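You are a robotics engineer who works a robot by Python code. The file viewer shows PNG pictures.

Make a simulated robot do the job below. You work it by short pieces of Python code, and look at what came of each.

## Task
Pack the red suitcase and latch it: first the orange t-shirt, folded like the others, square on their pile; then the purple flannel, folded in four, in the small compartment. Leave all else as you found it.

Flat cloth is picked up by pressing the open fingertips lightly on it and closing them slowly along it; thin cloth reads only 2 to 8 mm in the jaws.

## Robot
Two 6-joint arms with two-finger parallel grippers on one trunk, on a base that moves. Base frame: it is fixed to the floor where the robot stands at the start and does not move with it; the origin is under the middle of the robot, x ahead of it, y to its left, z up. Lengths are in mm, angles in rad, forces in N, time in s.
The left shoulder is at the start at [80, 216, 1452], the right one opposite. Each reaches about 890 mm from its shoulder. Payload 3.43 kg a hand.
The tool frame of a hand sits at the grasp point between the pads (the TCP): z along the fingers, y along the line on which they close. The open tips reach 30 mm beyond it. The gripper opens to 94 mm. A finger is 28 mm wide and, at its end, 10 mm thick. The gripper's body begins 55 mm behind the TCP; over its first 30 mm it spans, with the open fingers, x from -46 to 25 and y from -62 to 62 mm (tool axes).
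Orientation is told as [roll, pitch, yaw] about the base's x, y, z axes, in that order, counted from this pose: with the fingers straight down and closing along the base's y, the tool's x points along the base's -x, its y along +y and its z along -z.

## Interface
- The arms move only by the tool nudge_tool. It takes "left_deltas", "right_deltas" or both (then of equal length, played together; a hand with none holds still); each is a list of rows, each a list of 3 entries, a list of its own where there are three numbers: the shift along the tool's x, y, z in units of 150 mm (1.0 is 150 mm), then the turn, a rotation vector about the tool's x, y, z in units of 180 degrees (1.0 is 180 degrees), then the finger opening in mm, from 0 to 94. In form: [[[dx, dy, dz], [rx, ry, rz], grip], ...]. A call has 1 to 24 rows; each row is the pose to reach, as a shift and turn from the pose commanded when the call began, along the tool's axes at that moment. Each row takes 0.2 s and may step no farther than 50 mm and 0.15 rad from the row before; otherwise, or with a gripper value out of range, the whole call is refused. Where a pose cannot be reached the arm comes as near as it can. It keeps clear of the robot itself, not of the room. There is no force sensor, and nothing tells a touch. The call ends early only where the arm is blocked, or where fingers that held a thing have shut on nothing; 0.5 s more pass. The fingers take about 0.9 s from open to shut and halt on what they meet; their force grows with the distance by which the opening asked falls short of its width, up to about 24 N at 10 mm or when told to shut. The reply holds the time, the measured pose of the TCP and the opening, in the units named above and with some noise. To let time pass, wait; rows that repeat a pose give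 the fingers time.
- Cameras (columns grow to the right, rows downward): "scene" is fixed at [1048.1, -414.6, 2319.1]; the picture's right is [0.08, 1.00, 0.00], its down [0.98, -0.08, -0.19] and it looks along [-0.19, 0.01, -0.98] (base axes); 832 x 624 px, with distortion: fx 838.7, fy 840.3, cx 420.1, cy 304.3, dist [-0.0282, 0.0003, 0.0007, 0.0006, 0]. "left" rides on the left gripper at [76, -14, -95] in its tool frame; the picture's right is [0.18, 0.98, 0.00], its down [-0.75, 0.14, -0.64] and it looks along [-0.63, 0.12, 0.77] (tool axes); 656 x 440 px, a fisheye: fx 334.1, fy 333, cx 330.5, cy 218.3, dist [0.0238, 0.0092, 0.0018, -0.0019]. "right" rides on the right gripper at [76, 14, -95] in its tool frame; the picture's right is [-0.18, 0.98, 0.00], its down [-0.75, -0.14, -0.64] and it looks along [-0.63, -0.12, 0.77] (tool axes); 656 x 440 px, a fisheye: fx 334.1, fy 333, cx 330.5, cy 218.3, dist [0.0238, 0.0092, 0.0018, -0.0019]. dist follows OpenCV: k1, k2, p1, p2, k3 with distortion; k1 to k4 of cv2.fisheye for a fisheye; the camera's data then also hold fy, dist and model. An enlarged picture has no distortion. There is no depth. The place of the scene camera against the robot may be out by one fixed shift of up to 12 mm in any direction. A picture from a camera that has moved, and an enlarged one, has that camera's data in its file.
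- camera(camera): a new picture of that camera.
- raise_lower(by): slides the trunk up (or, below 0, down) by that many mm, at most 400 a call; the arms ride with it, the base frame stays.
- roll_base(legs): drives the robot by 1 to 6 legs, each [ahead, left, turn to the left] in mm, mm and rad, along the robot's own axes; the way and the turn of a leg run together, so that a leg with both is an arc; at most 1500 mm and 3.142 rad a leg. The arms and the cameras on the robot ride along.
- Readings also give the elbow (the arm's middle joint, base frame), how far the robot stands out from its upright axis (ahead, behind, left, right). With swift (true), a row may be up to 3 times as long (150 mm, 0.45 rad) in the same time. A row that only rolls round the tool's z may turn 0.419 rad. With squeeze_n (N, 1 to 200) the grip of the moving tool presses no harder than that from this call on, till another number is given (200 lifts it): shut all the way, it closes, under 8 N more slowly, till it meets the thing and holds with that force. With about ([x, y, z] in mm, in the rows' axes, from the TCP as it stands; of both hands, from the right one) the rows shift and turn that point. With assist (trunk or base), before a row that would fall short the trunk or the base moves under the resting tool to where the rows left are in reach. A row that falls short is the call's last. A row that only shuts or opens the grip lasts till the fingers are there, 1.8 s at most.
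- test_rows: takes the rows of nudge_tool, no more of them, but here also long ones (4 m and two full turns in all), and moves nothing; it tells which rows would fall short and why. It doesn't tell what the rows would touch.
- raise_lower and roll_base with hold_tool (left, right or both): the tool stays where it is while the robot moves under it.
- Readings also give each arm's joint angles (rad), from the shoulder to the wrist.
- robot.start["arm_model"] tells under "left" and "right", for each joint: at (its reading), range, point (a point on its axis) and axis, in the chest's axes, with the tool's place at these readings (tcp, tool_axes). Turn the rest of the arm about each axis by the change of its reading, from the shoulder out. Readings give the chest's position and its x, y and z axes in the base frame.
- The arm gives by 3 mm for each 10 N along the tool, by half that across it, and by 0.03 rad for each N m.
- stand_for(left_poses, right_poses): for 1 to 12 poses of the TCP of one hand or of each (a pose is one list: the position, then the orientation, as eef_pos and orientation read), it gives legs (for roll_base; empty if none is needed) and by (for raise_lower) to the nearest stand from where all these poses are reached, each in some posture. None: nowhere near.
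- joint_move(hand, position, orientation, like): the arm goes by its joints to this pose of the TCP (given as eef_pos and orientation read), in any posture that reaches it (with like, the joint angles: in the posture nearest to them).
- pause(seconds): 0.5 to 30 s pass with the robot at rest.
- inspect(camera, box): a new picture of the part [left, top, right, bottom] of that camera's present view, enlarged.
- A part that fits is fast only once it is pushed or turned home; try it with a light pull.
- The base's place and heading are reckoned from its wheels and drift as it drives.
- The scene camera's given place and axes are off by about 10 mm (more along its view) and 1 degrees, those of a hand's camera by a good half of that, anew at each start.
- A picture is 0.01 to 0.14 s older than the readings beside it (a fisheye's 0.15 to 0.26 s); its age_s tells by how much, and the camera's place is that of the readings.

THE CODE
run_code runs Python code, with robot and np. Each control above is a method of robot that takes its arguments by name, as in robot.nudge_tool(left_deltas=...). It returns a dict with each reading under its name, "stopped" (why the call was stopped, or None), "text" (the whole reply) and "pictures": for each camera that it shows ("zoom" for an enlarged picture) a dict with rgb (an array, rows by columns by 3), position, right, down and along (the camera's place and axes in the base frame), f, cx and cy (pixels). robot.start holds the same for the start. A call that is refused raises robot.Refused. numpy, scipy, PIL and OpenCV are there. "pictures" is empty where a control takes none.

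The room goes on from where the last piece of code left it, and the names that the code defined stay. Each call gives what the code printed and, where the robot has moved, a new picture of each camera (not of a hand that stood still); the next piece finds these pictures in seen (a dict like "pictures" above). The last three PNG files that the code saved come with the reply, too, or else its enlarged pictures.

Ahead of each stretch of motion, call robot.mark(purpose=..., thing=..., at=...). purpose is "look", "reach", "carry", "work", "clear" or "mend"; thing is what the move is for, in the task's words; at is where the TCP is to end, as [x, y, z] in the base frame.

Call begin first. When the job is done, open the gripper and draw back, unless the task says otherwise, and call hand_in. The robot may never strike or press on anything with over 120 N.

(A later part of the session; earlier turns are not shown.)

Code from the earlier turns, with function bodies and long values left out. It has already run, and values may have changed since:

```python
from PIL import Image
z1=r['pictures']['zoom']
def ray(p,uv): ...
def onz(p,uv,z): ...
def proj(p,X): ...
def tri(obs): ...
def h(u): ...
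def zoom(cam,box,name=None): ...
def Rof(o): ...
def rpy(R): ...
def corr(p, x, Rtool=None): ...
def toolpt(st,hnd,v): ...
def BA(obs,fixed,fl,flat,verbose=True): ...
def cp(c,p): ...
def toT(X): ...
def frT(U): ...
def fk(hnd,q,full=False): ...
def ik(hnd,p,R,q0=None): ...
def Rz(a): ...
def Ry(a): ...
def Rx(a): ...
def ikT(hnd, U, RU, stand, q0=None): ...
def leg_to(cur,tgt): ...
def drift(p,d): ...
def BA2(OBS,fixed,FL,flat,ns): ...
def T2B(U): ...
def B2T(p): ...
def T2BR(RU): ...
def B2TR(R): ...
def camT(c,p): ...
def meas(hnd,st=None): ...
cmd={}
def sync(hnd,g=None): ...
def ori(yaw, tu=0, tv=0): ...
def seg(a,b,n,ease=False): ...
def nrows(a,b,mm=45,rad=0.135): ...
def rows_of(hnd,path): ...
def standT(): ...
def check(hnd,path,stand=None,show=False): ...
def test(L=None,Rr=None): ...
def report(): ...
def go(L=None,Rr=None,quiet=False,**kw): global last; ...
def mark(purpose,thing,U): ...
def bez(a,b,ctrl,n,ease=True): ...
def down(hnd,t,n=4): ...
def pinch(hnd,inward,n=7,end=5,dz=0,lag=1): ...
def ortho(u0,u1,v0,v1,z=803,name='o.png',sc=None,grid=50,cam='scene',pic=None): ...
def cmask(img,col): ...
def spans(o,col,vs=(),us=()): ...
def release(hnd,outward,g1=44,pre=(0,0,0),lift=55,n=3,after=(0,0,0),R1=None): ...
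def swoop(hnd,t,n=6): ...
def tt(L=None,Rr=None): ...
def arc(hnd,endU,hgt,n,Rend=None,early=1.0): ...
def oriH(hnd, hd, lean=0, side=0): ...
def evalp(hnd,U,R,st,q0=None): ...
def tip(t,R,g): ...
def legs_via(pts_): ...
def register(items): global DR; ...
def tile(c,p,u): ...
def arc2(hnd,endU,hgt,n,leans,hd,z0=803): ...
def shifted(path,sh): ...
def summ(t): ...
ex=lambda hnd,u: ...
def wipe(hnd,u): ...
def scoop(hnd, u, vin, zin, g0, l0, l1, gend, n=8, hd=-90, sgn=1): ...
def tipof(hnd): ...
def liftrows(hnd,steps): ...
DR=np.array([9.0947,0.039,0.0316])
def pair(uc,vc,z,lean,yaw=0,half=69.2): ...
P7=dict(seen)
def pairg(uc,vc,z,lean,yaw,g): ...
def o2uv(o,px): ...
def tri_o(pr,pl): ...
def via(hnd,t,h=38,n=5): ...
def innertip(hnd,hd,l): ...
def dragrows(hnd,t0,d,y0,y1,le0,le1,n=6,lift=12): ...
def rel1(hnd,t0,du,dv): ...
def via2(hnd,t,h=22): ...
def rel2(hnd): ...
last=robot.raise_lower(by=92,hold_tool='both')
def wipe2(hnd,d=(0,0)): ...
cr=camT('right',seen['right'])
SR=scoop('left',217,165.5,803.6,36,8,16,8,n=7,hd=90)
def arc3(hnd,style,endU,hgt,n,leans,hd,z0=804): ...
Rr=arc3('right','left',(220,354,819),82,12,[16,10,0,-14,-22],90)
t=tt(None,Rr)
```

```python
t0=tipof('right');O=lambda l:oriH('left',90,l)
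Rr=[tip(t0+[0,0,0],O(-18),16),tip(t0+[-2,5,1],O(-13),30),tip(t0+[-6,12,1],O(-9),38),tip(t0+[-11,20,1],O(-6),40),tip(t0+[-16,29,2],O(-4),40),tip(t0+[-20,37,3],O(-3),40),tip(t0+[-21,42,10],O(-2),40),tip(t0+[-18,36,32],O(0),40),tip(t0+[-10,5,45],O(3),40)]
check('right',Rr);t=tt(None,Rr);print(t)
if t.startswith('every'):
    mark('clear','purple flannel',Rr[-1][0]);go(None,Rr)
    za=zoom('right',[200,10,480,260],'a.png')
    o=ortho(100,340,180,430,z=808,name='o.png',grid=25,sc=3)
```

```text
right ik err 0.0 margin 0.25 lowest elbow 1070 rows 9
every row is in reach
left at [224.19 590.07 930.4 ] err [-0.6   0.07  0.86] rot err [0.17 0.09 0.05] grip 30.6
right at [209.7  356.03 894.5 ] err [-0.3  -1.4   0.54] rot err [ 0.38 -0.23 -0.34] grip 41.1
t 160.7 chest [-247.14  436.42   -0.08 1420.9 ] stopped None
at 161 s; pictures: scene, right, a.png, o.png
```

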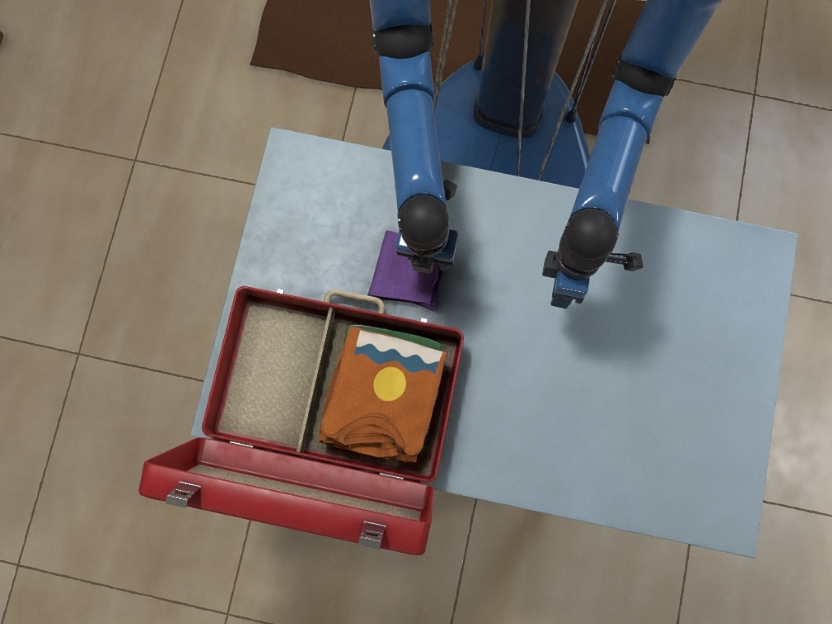

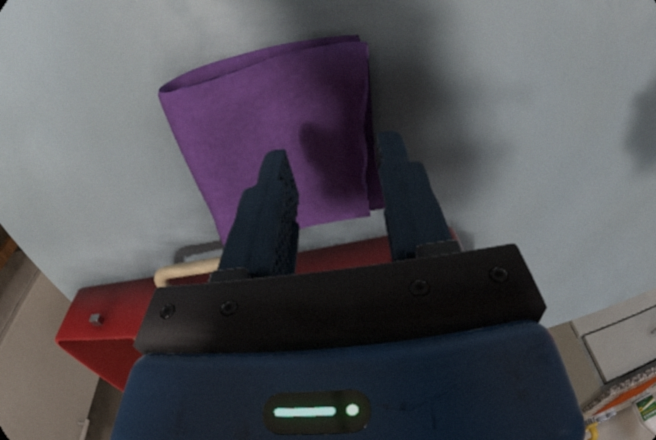

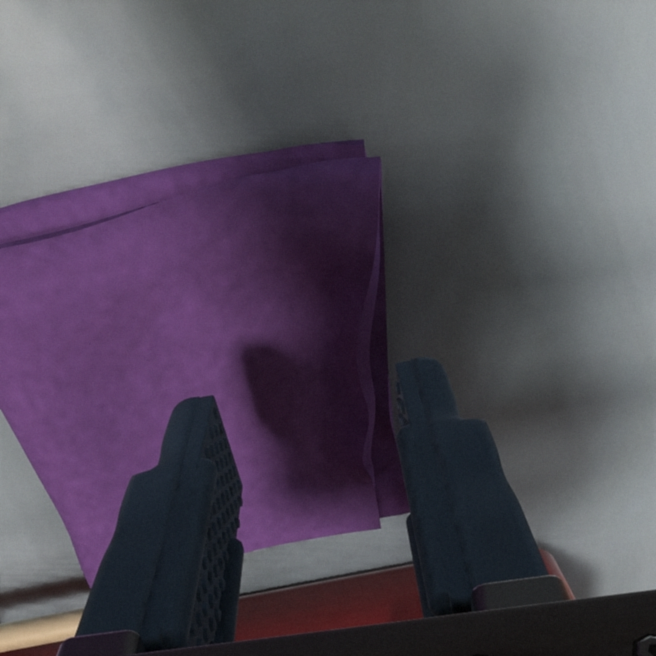

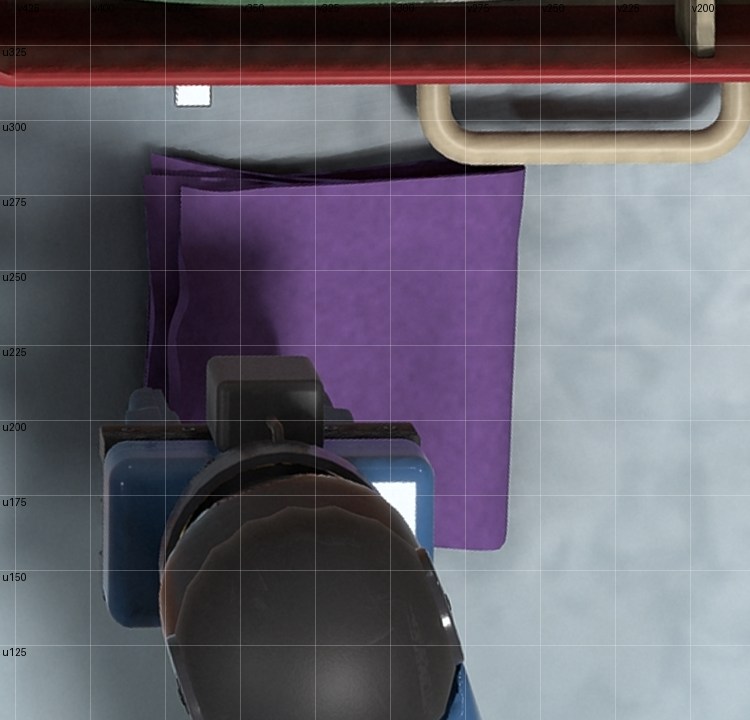

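```python
SR=scoop('left',221,290,809.6,38,13,22,11,n=7,hd=90)
a=cmd['right'];mid=(SR[0][0]+[0,0,22],SR[0][1],38)
Rr=bez(a,mid,(218,285,892),4,ease=False)+seg(mid,SR[0],3)
check('right',Rr);t=tt(None,Rr+SR[1:]);print(t)
if t.startswith('every'):
    mark('reach','purple flannel',SR[0][0]);go(None,Rr)
    za=zoom('right',[220,40,450,260],'a.png')
```

```text
right ik err 0.0 margin 0.26 lowest elbow 1067 rows 7
every row is in reach
left at [223.68 590.02 930.6 ] err [-1.11  0.02  1.06] rot err [0.17 0.09 0.05] grip 30.6
right at [220.86 263.55 837.2 ] err [-0.14 -1.19  2.64] rot err [ 0.12 -0.11 -0.23] grip 38.4
t 162.5 chest [-248.09  436.46   -0.08 1421.  ] stopped None
at 162 s; pictures: scene, right, a.png
```

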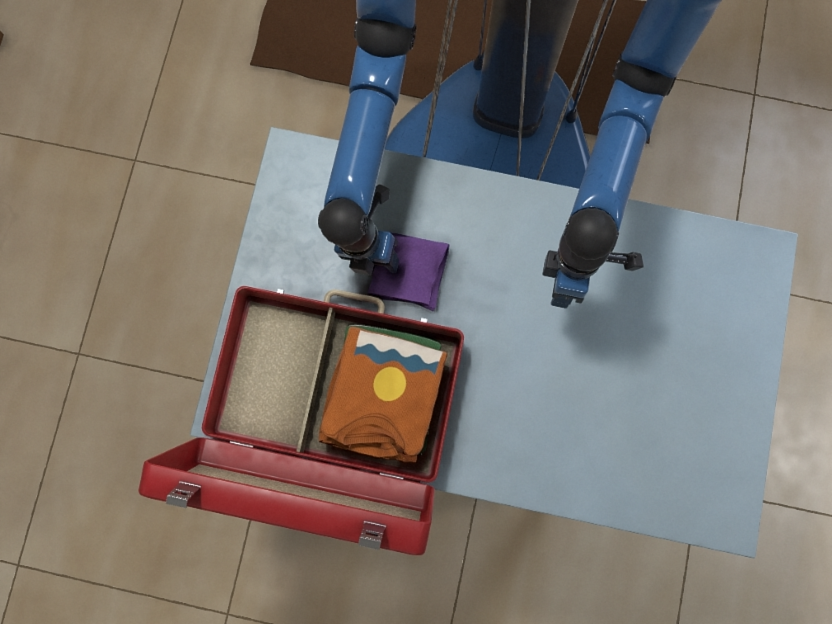

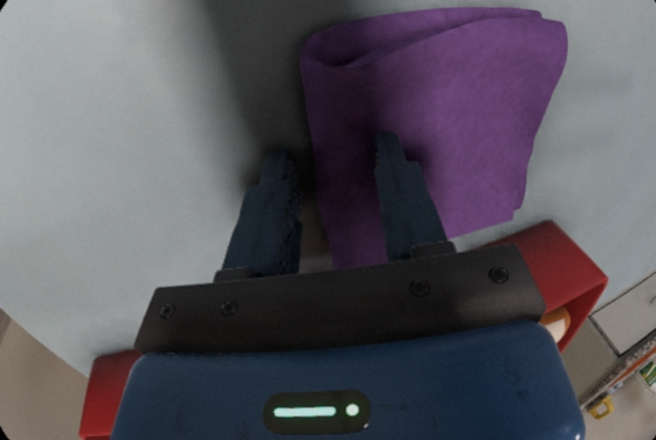

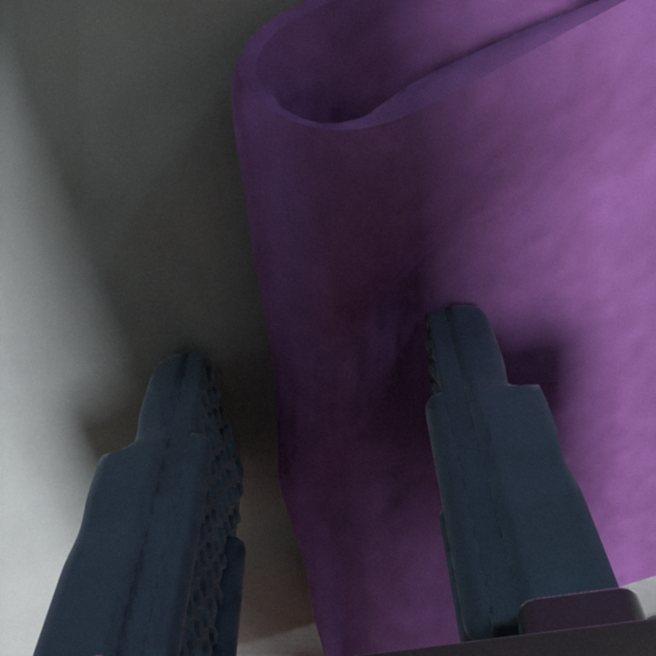

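```python
SR=scoop('left',221,291.5,809.8,38,13,22,11,n=7,hd=90)
mark('reach','purple flannel',SR[-1][0]);go(None,SR[1:])
za=zoom('right',[220,20,450,260],'a.png')
t0=tipof('right');print(t0)
if last['right_gripper_width']>7:
    O=lambda l:oriH('left',90,l)
    Rr=[tip(t0+d,O(l),0) for d,l in [((-2,1,12),22),((-6,6,34),21),((-10,15,58),20),((-12,28,84),19),((-12,38,112),18)]]
    mark('carry','purple flannel',(385,122,845));go(None,Rr)
    zb=zoom('right',[180,10,480,280],'b.png')
```

```text
left at [223.82 590.27 930.5 ] err [-0.97  0.27  0.96] rot err [0.17 0.09 0.05] grip 30.6
right at [221.41 273.09 839.2 ] err [ 0.41 -2.08  3.64] rot err [-0.11 -0.29 -0.06] grip 10.2
t 164.6 chest [-247.83  436.64   -0.08 1420.9 ] stopped None
[221.   286.4  807.74]
left at [224.2  590.38 930.4 ] err [-0.59  0.38  0.86] rot err [0.17 0.09 0.05] grip 30.6
right at [208.22 314.34 948.7 ] err [-0.78 -0.79  0.43] rot err [-0.12  0.12 -0.4 ] grip 9.3
t 166.0 chest [-247.16  436.84   -0.08 1420.9 ] stopped None
at 166 s; pictures: scene, right, a.png, b.png
```

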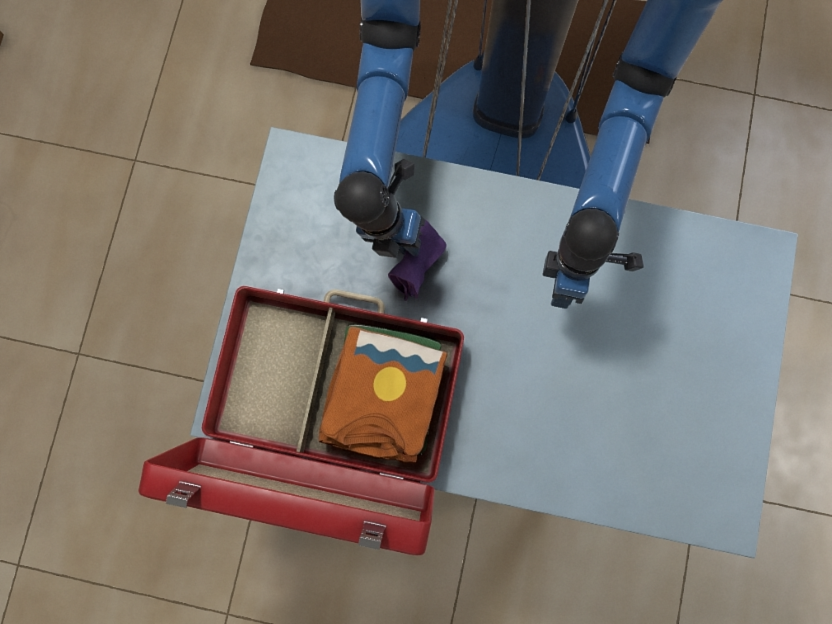

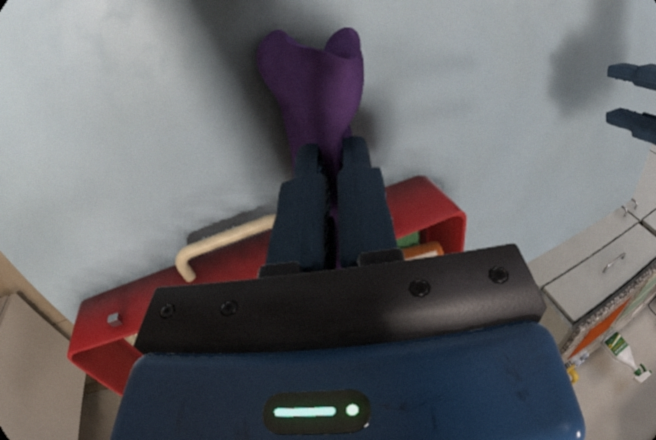

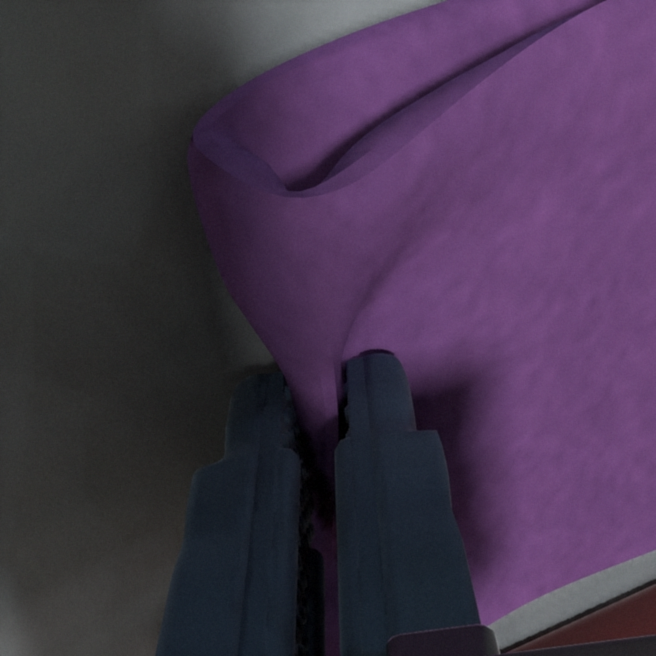

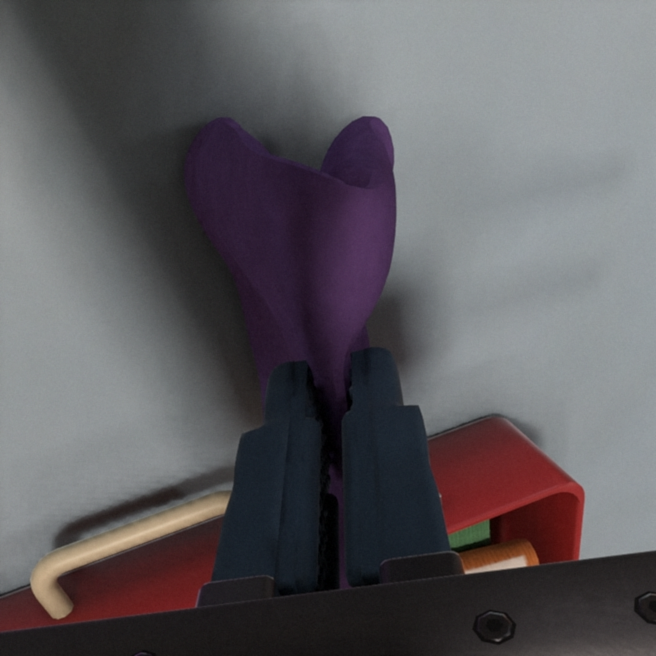

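```python
def spline(way,n):
    from scipy.interpolate import PchipInterpolator
    way=np.array(way,float);d=np.r_[0,np.cumsum(np.maximum(np.linalg.norm(np.diff(way[:,:3],axis=0),axis=1),5.5*np.abs(np.diff(way[:,3]))))]
    return PchipInterpolator(d/d[-1],way)(np.linspace(0,1,n+1)[1:])
t0=tipof('right')
W_=spline([[*t0,90,18],[225,290,975,68,24],[275,225,1005,42,30],[370,150,1005,14,34],[455,124,985,0,35],[490,124,945,0,35]],17)
Rr=[tip(w[:3],oriH('left',w[3],w[4]),0) for w in W_]
check('right',Rr);t=tt(None,Rr);print(t)
if t.startswith('every'):
    mark('carry','purple flannel',(395,124,845));go(None,Rr)
    za=zoom('right',[170,0,490,280],'a.png');zs=zoom('scene',[200,290,360,460],'c.png')
```

```text
right ik err 0.0 margin 0.09 lowest elbow 1066 rows 17
every row is in reach
left at [224.13 590.26 930.4 ] err [-0.66  0.26  0.86] rot err [0.17 0.09 0.05] grip 30.6
right at [471.85 122.12 969.9 ] err [-0.94 -1.88  0.33] rot err [-0.11 -0.12 -0.01] grip 9.0
t 171.0 chest [-247.32  436.68   -0.08 1420.9 ] stopped None
at 171 s; pictures: scene, right, a.png, c.png
```

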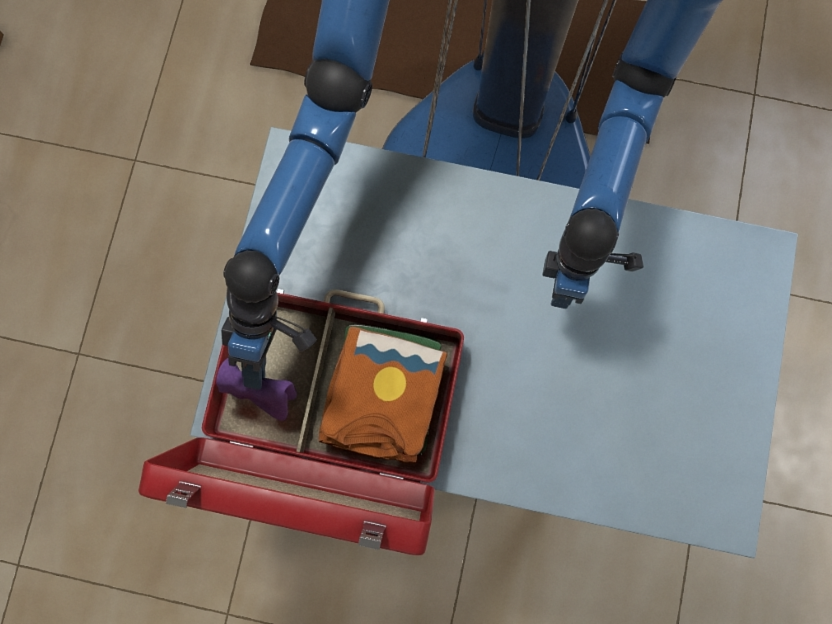

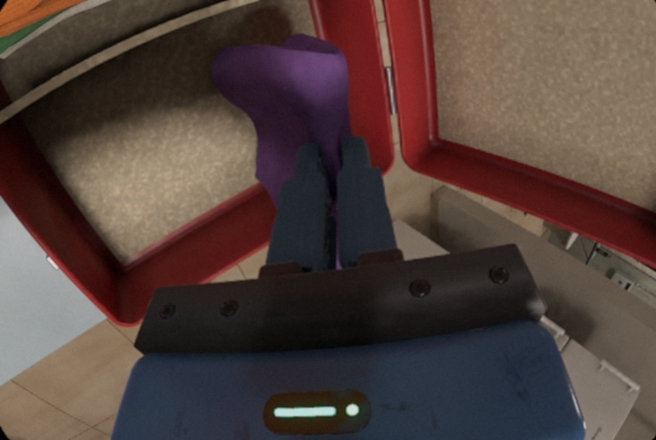

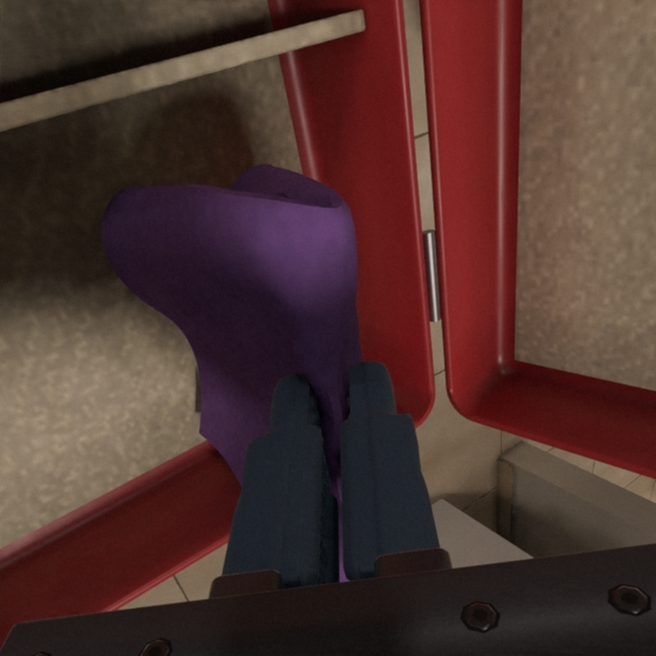

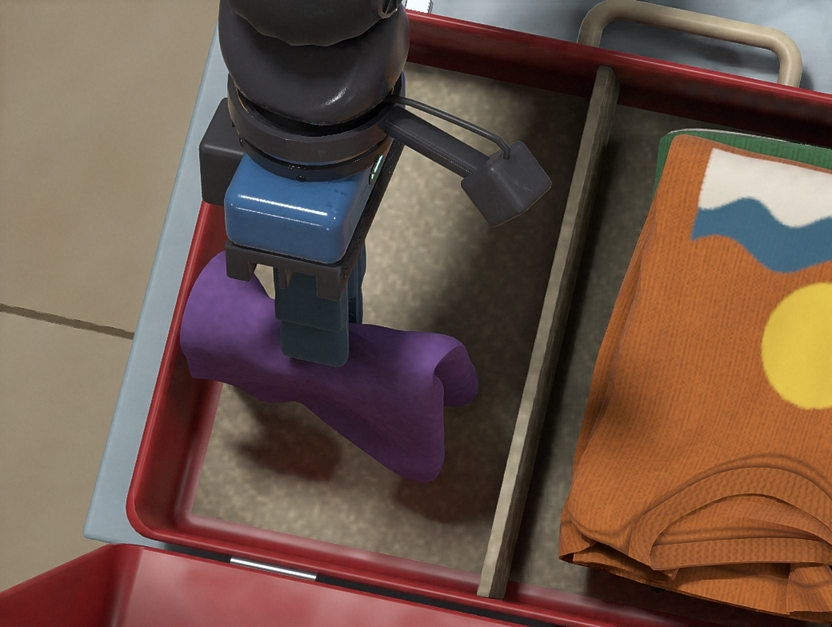

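```python
O=lambda l:oriH('left',0,l)
Rr=[tip((u,126,z),O(l),0) for u,z,l in [(502,930,36),(506,914,36),(492,903,35),(470,892,33),(447,878,29),(426,861,24),(410,844,18),(400,829,14),(396,818,12)]]
check('right',Rr);t=tt(None,Rr);print(t)
if t.startswith('every'):
    go(None,Rr)
    za=zoom('right',[220,0,540,290],'a.png');o=ortho(300,610,10,260,z=812,grid=25,sc=3)
```

```text
right ik err 0.0 margin 0.75 lowest elbow 1122 rows 9
every row is in reach
left at [223.54 590.5  930.6 ] err [-1.25  0.5   1.06] rot err [0.17 0.09 0.05] grip 30.6
right at [389.69 124.49 849.8 ] err [-0.07 -1.51  2.46] rot err [ 0.11 -0.61 -0.3 ] grip 9.0
t 175.2 chest [-248.26  437.04   -0.08 1421.  ] stopped None
at 175 s; pictures: scene, right, a.png, o.png
```

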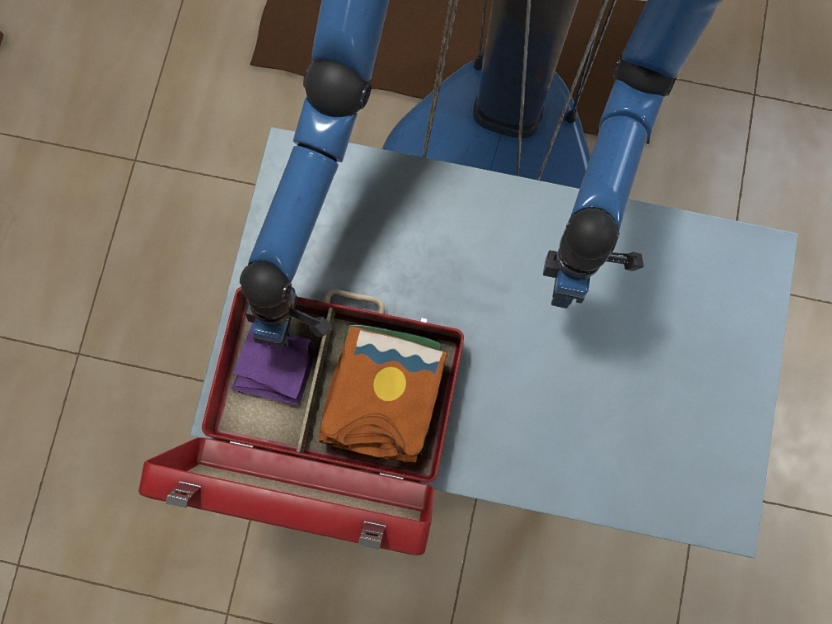

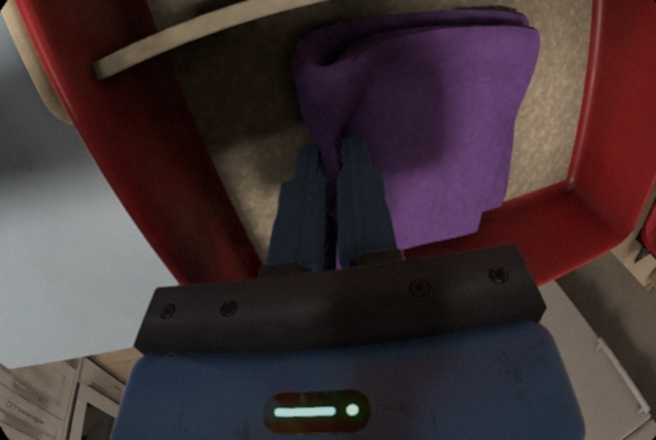

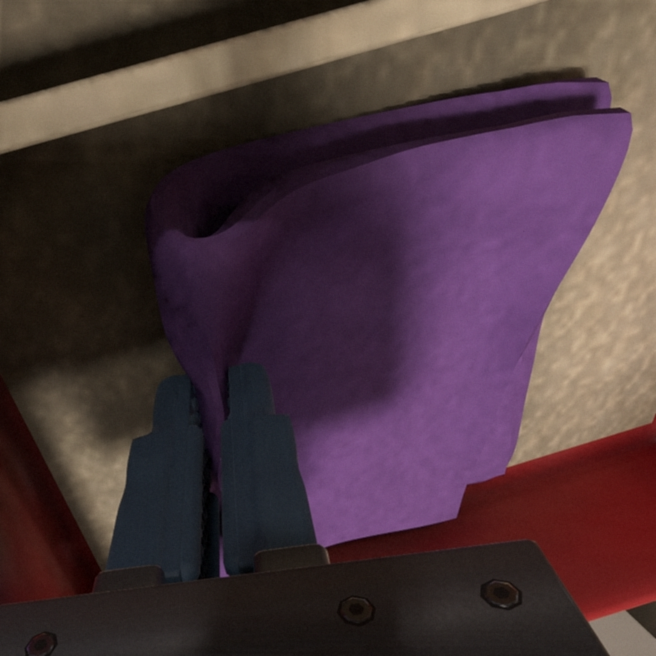

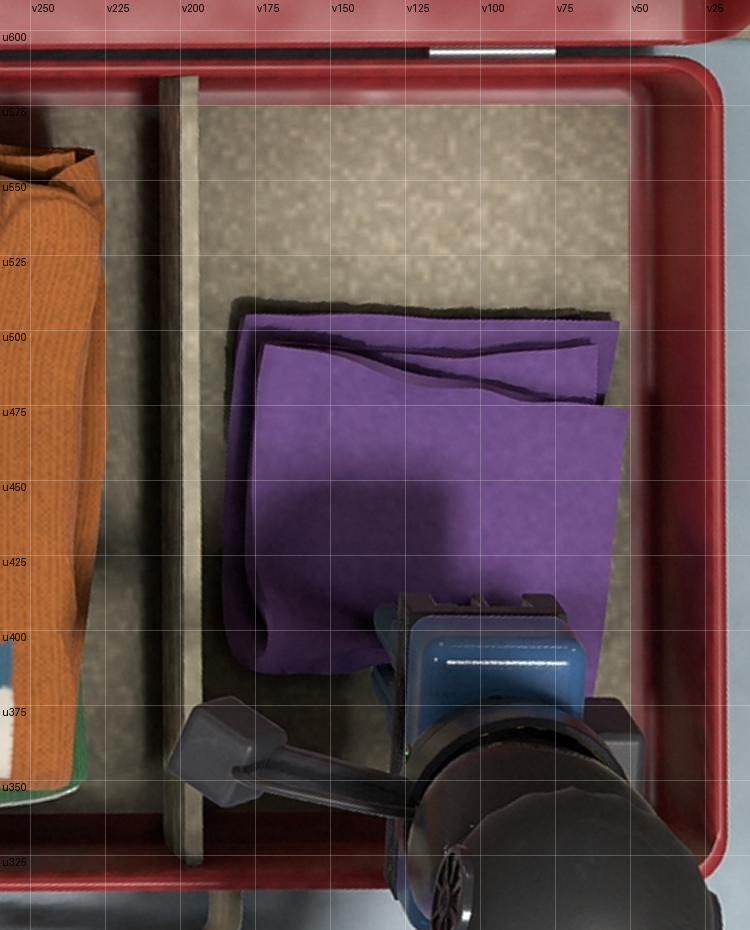

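```python
t0=tipof('right');O=lambda l:oriH('left',0,l)
Rr=[tip(t0+[0,0,1],O(11),14),tip(t0+[2,0,1],O(9),21),tip(t0+[6,0,1.5],O(8),28),tip(t0+[9,0,3],O(8),32),tip(t0+[9,0,14],O(9),32),tip(t0+[8,0,45],O(13),32),tip(t0+[0,2,85],O(20),32),tip(t0+[-10,4,125],O(28),32)]
check('right',Rr);t=tt(None,Rr);print(t)
if t.startswith('every'):
    mark('clear','purple flannel',Rr[-1][0]);go(None,Rr)
    za=zoom('right',[180,0,500,290],'a.png');o=ortho(300,610,10,260,z=818,grid=25,sc=3)
```

```text
right ik err 0.0 margin 0.51 lowest elbow 1092 rows 8
every row is in reach
left at [224.67 590.21 930.1 ] err [-0.12  0.21  0.56] rot err [0.17 0.09 0.05] grip 30.6
right at [371.32 128.92 970.  ] err [-0.6  -1.08  0.51] rot err [ 0.11  0.1  -0.3 ] grip 31.8
t 177.4 chest [-246.47  436.62   -0.08 1420.9 ] stopped None
at 177 s; pictures: scene, right, a.png, o.png
```

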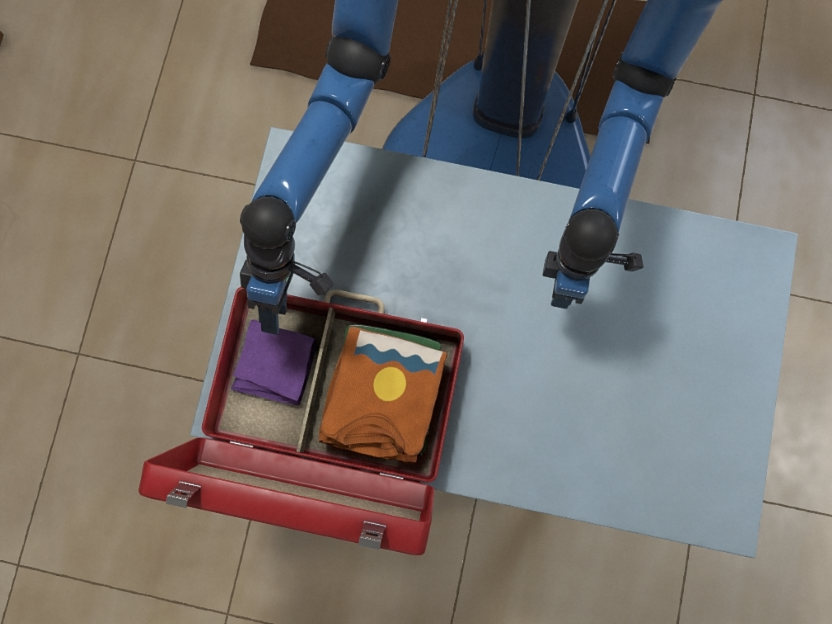

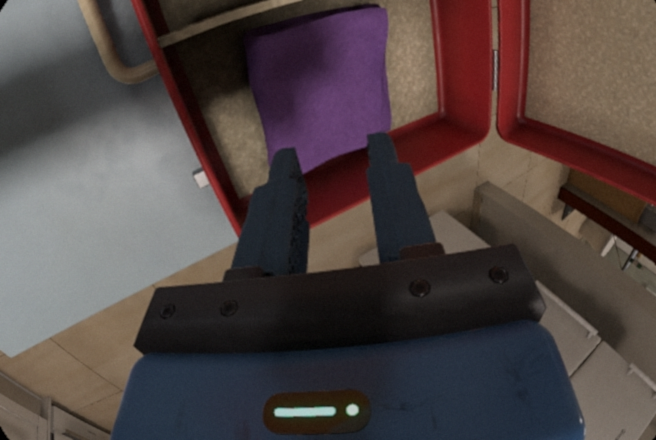

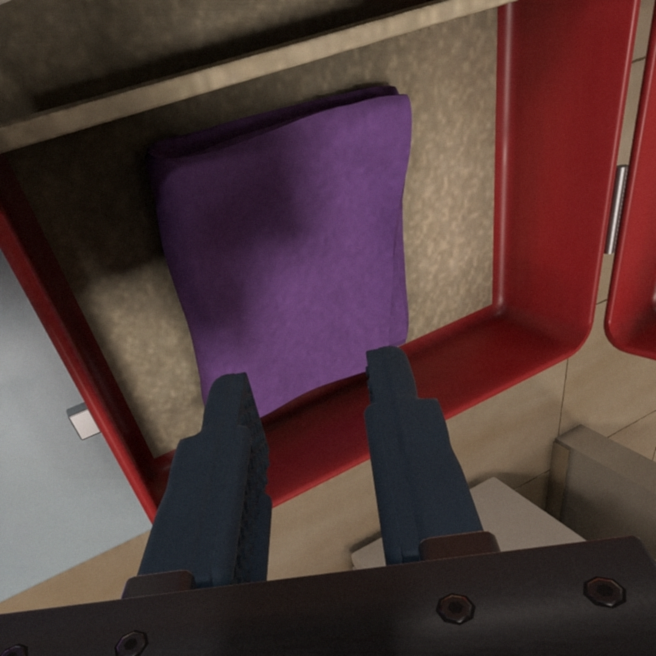

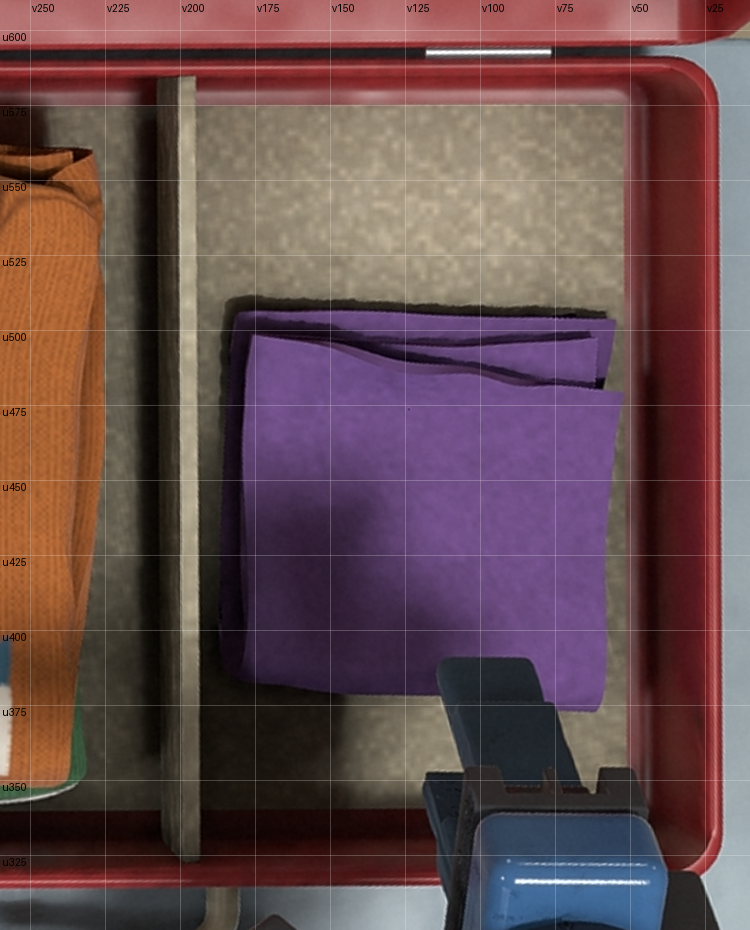

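```python
DRnow=DR.copy()
DR=np.array([-7.3819,-16.2584,-0.0026])
l7=camT('left',P7['left']);r7=camT('right',P7['right']);Z1=camT('scene',z1)
for k,o_ in dict(rimTL=[(l7,(646,134)),(Z1,(676,533))],rimTL2=[(r7,(135,282)),(Z1,(676,533))],rimTL3=[(l7,(646,134)),(r7,(135,282))],haspL_hinge=[(r7,(100,246)),(Z1,(560,534))],haspL_tip=[(r7,(68,266)),(Z1,(548,582))],haspL_tip2=[(l7,(656,215)),(Z1,(548,582))]).items(): print(k,tri(o_))
for c in ['left','right']:
    im=Image.fromarray(P7[c]['rgb']); im.resize((im.width*2,im.height*2),Image.LANCZOS).save(f'{c}_x2.png')
DR=DRnow
zs=zoom('scene',[320,470,450,570],'c.png')
```

```text
rimTL (array([ 640.75,  442.12, 1126.26]), [0.45449287675198413, 0.45449287675193684])
rimTL2 (array([ 641.99,  439.07, 1132.44]), [2.969955341986066, 2.969955341986081])
rimTL3 (array([ 651.44,  442.  , 1128.34]), [3.1683204286636166, 3.1683204286637943])
haspL_hinge (array([ 656.08,  368.13, 1137.07]), [0.4425428684245479, 0.44254286842449375])
haspL_tip (array([ 682.  ,  369.34, 1184.45]), [0.789874706534954, 0.7898747065348832])
haspL_tip2 (array([ 683.38,  371.3 , 1180.38]), [2.9125194284544045, 2.9125194284544396])
at 177 s; pictures: left_x2.png, right_x2.png, c.png
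```

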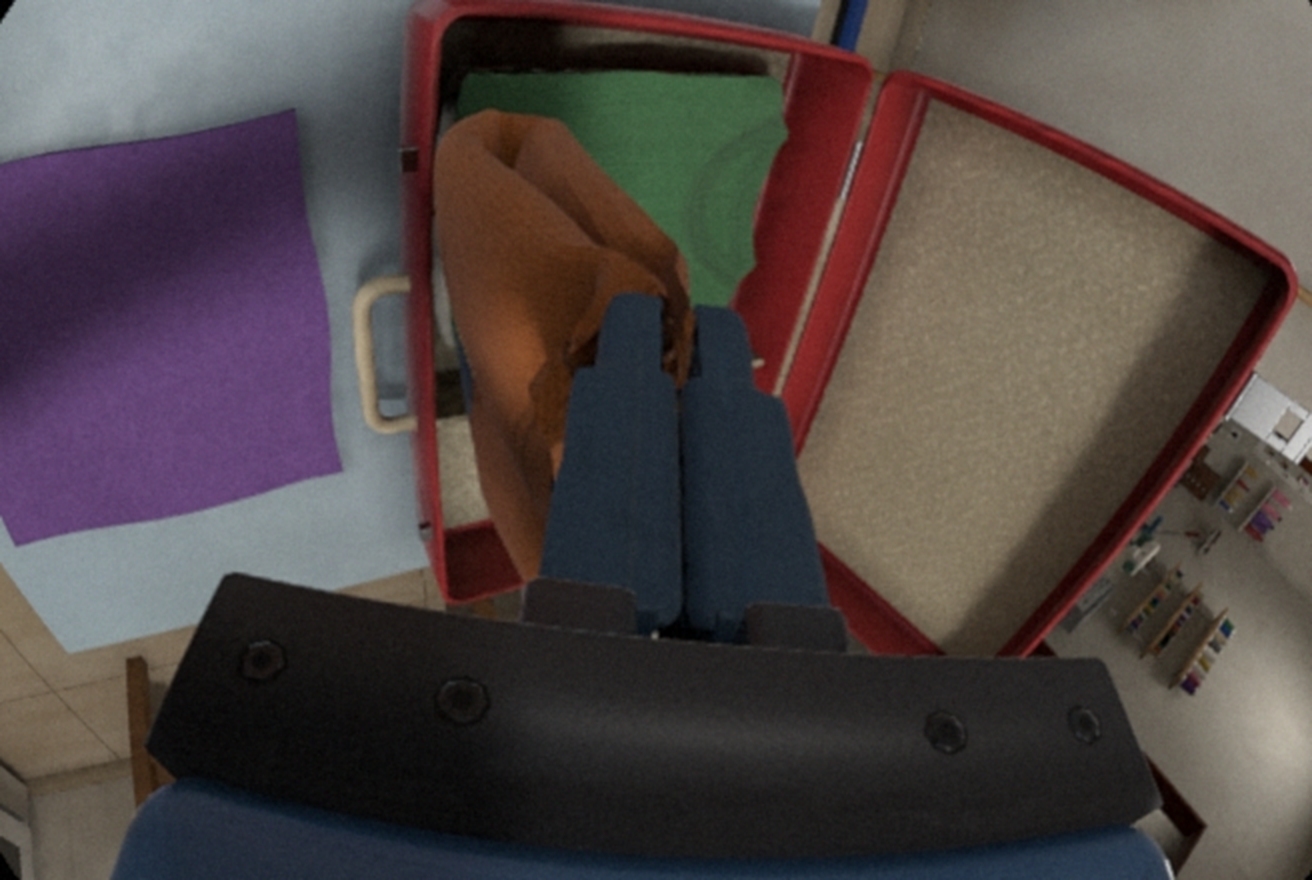

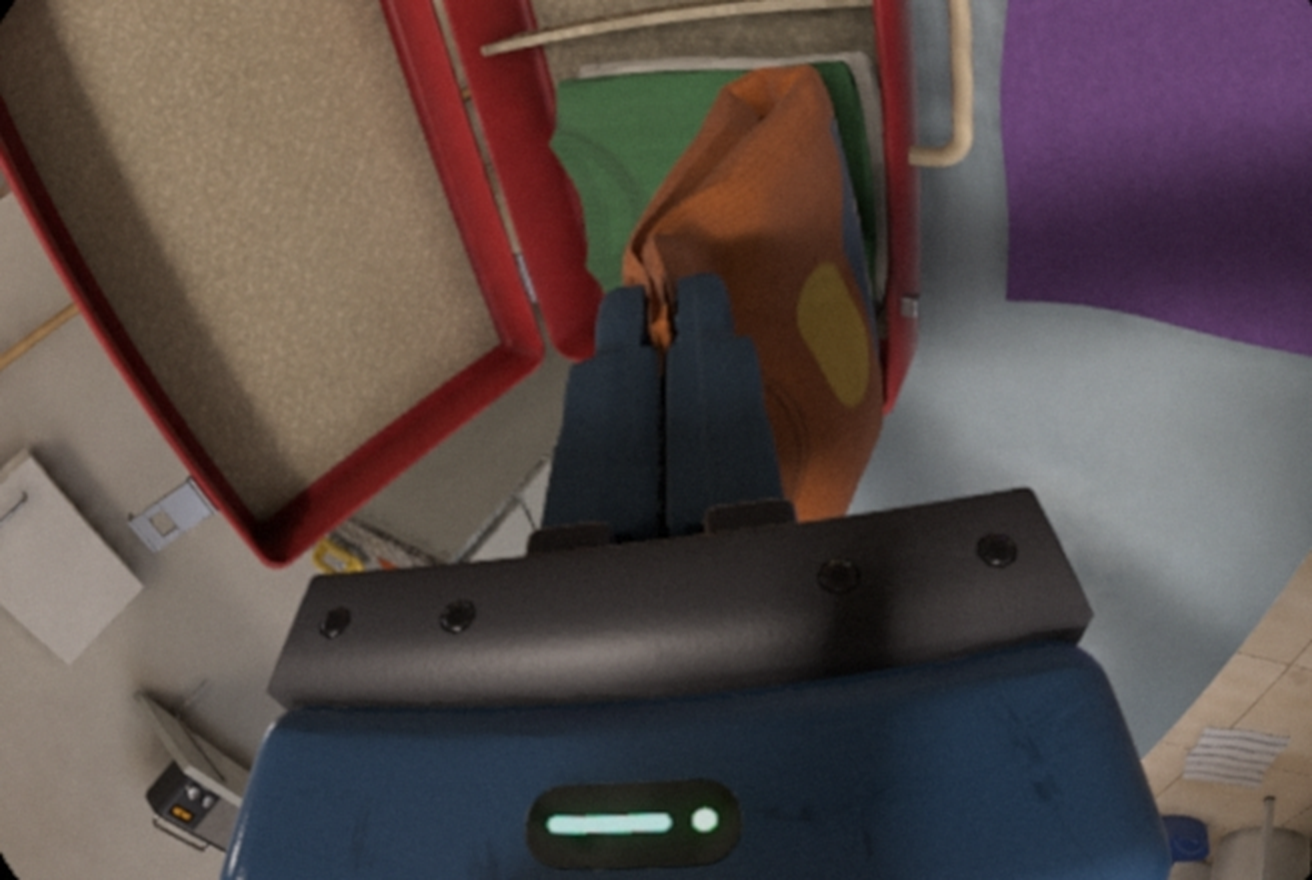

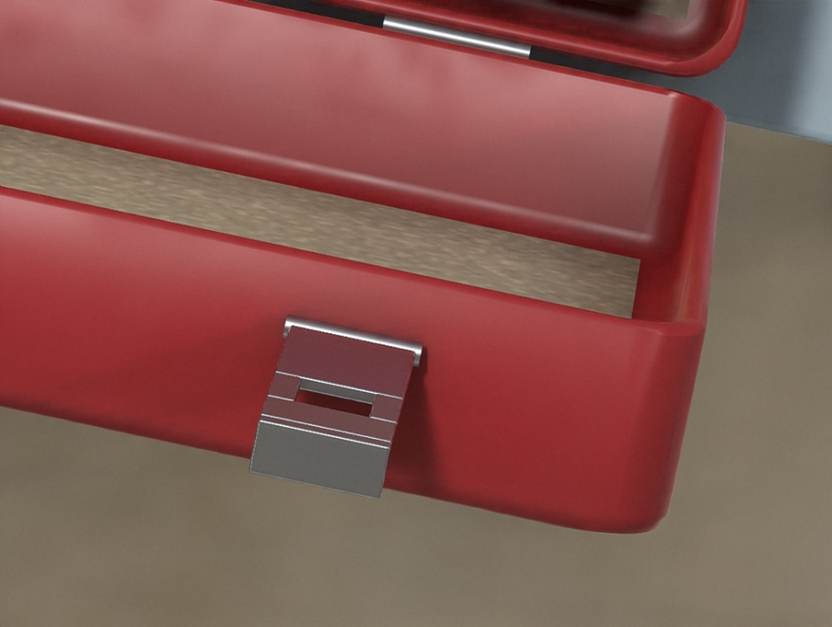

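```python
s_=camT('scene',zs)
print('rim',onz(s_,(100,208),1135),'outer',onz(s_,(80,425),1123))
mark('mend','purple flannel',(455,86,850))
last=robot.roll_base(legs=[[105,0,0]]);print(last['stopped']);sync('left');sync('right');report()
tr=tip((452,86,819.5),oriH('left',0,7),0)
a=cmd['right'];mid=(tr[0]+[0,0,18],tr[1],0)
Rr=bez((a[0],a[1],20),mid,(455,92,905),5,ease=False)+seg(mid,tr,3)
Rr=[(p,R,0) for p,R,g in Rr]
check('right',Rr);t=tt(None,Rr);print(t)
if t.startswith('every'):
    go(None,Rr)
    za=zoom('right',[200,0,480,260],'a.png')
```

```text
rim [[ 637.41  309.01 1135.  ]] outer [[ 684.13  314.11 1123.  ]]
None
left at [328.28 581.8  930.  ] err [0. 0. 0.] rot err [0. 0. 0.] grip 30.6
right at [475.36 120.44 969.3 ] err [0. 0. 0.] rot err [0. 0. 0.] grip 31.8
t 179.6 chest [-142.68  427.96   -0.08 1420.9 ] stopped None
right ik err 0.0 margin 0.59 lowest elbow 1093 rows 8
every row is in reach
left at [327.36 581.74 930.4 ] err [-0.92 -0.06  0.4 ] rot err [ 0.06 -0.11 -0.11] grip 30.6
right at [447.65  85.47 850.6 ] err [-0.69 -0.53  1.32] rot err [-0.17 -0.28 -0.24] grip 0.0
t 181.6 chest [-144.07  428.07   -0.08 1420.9 ] stopped None
at 182 s; pictures: scene, right, left, a.png
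```

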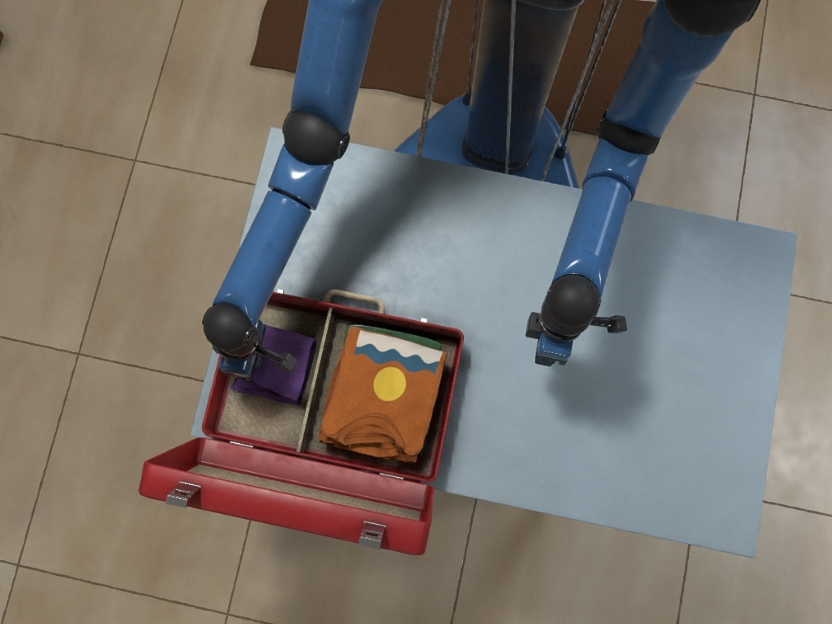

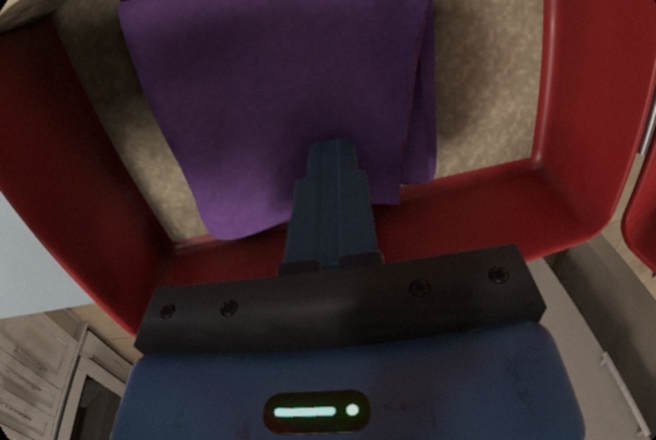

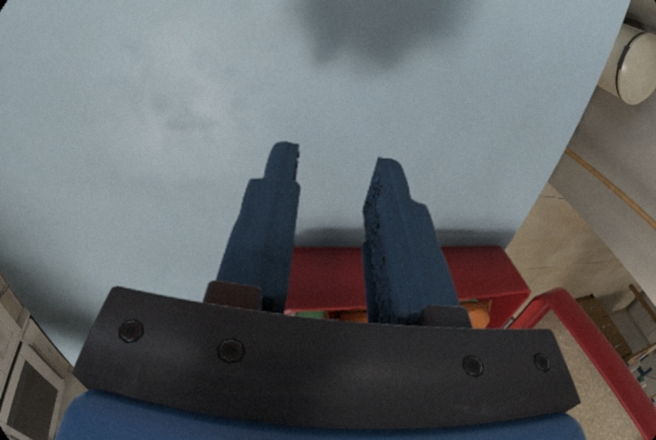

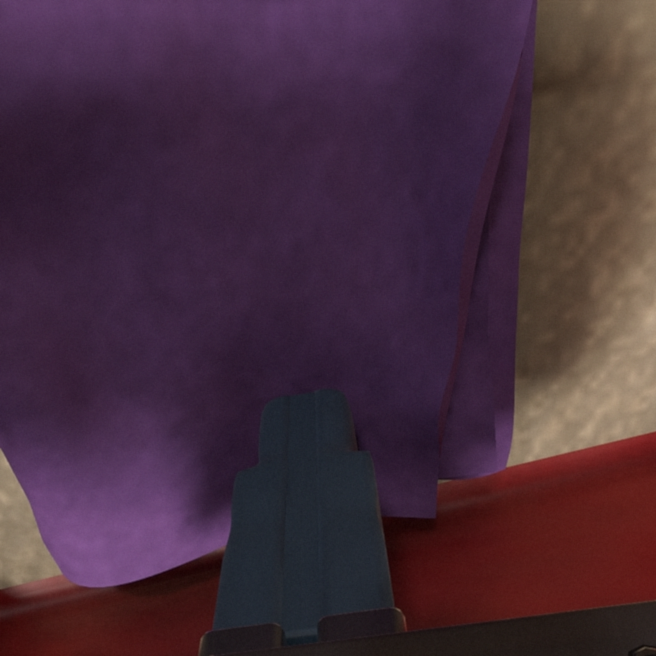

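```python
t0=tipof('right');O=lambda l:oriH('left',0,l)
Rr=[tip(t0+[6,1,0.3],O(7),0),tip(t0+[12,2,0.3],O(7),0),tip(t0+[18,3,0.3],O(7),0),tip(t0+[19,3,10],O(8),0),tip(t0+[16,5,40],O(12),20),tip(t0+[10,15,80],O(18),45),tip(t0+[5,35,120],O(24),70),tip(t0+[5,60,158],O(28),94)]
check('right',Rr);t=tt(None,Rr);print(t)
if t.startswith('every'):
    go(None,Rr[:4],quiet=True)
    mark('reach','red suitcase lid',(655,235,1125));go(None,Rr[4:])
    za=zoom('right',[150,0,470,290],'a.png');o=ortho(300,610,10,260,z=818,grid=25,sc=3)
```

```text
right ik err 0.0 margin 0.47 lowest elbow 1081 rows 8
every row is in reach
left at [327.6  581.61 930.4 ] err [-0.67 -0.2   0.4 ] rot err [ 0.06 -0.11 -0.11] grip 30.6
right at [ 442.24  145.77 1004.6 ] err [-0.68 -0.23  0.61] rot err [ 0.    0.1  -0.24] grip 93.9
t 184.1 chest [-143.77  427.75   -0.08 1420.9 ] stopped None
at 184 s; pictures: scene, right, a.png, o.png
```

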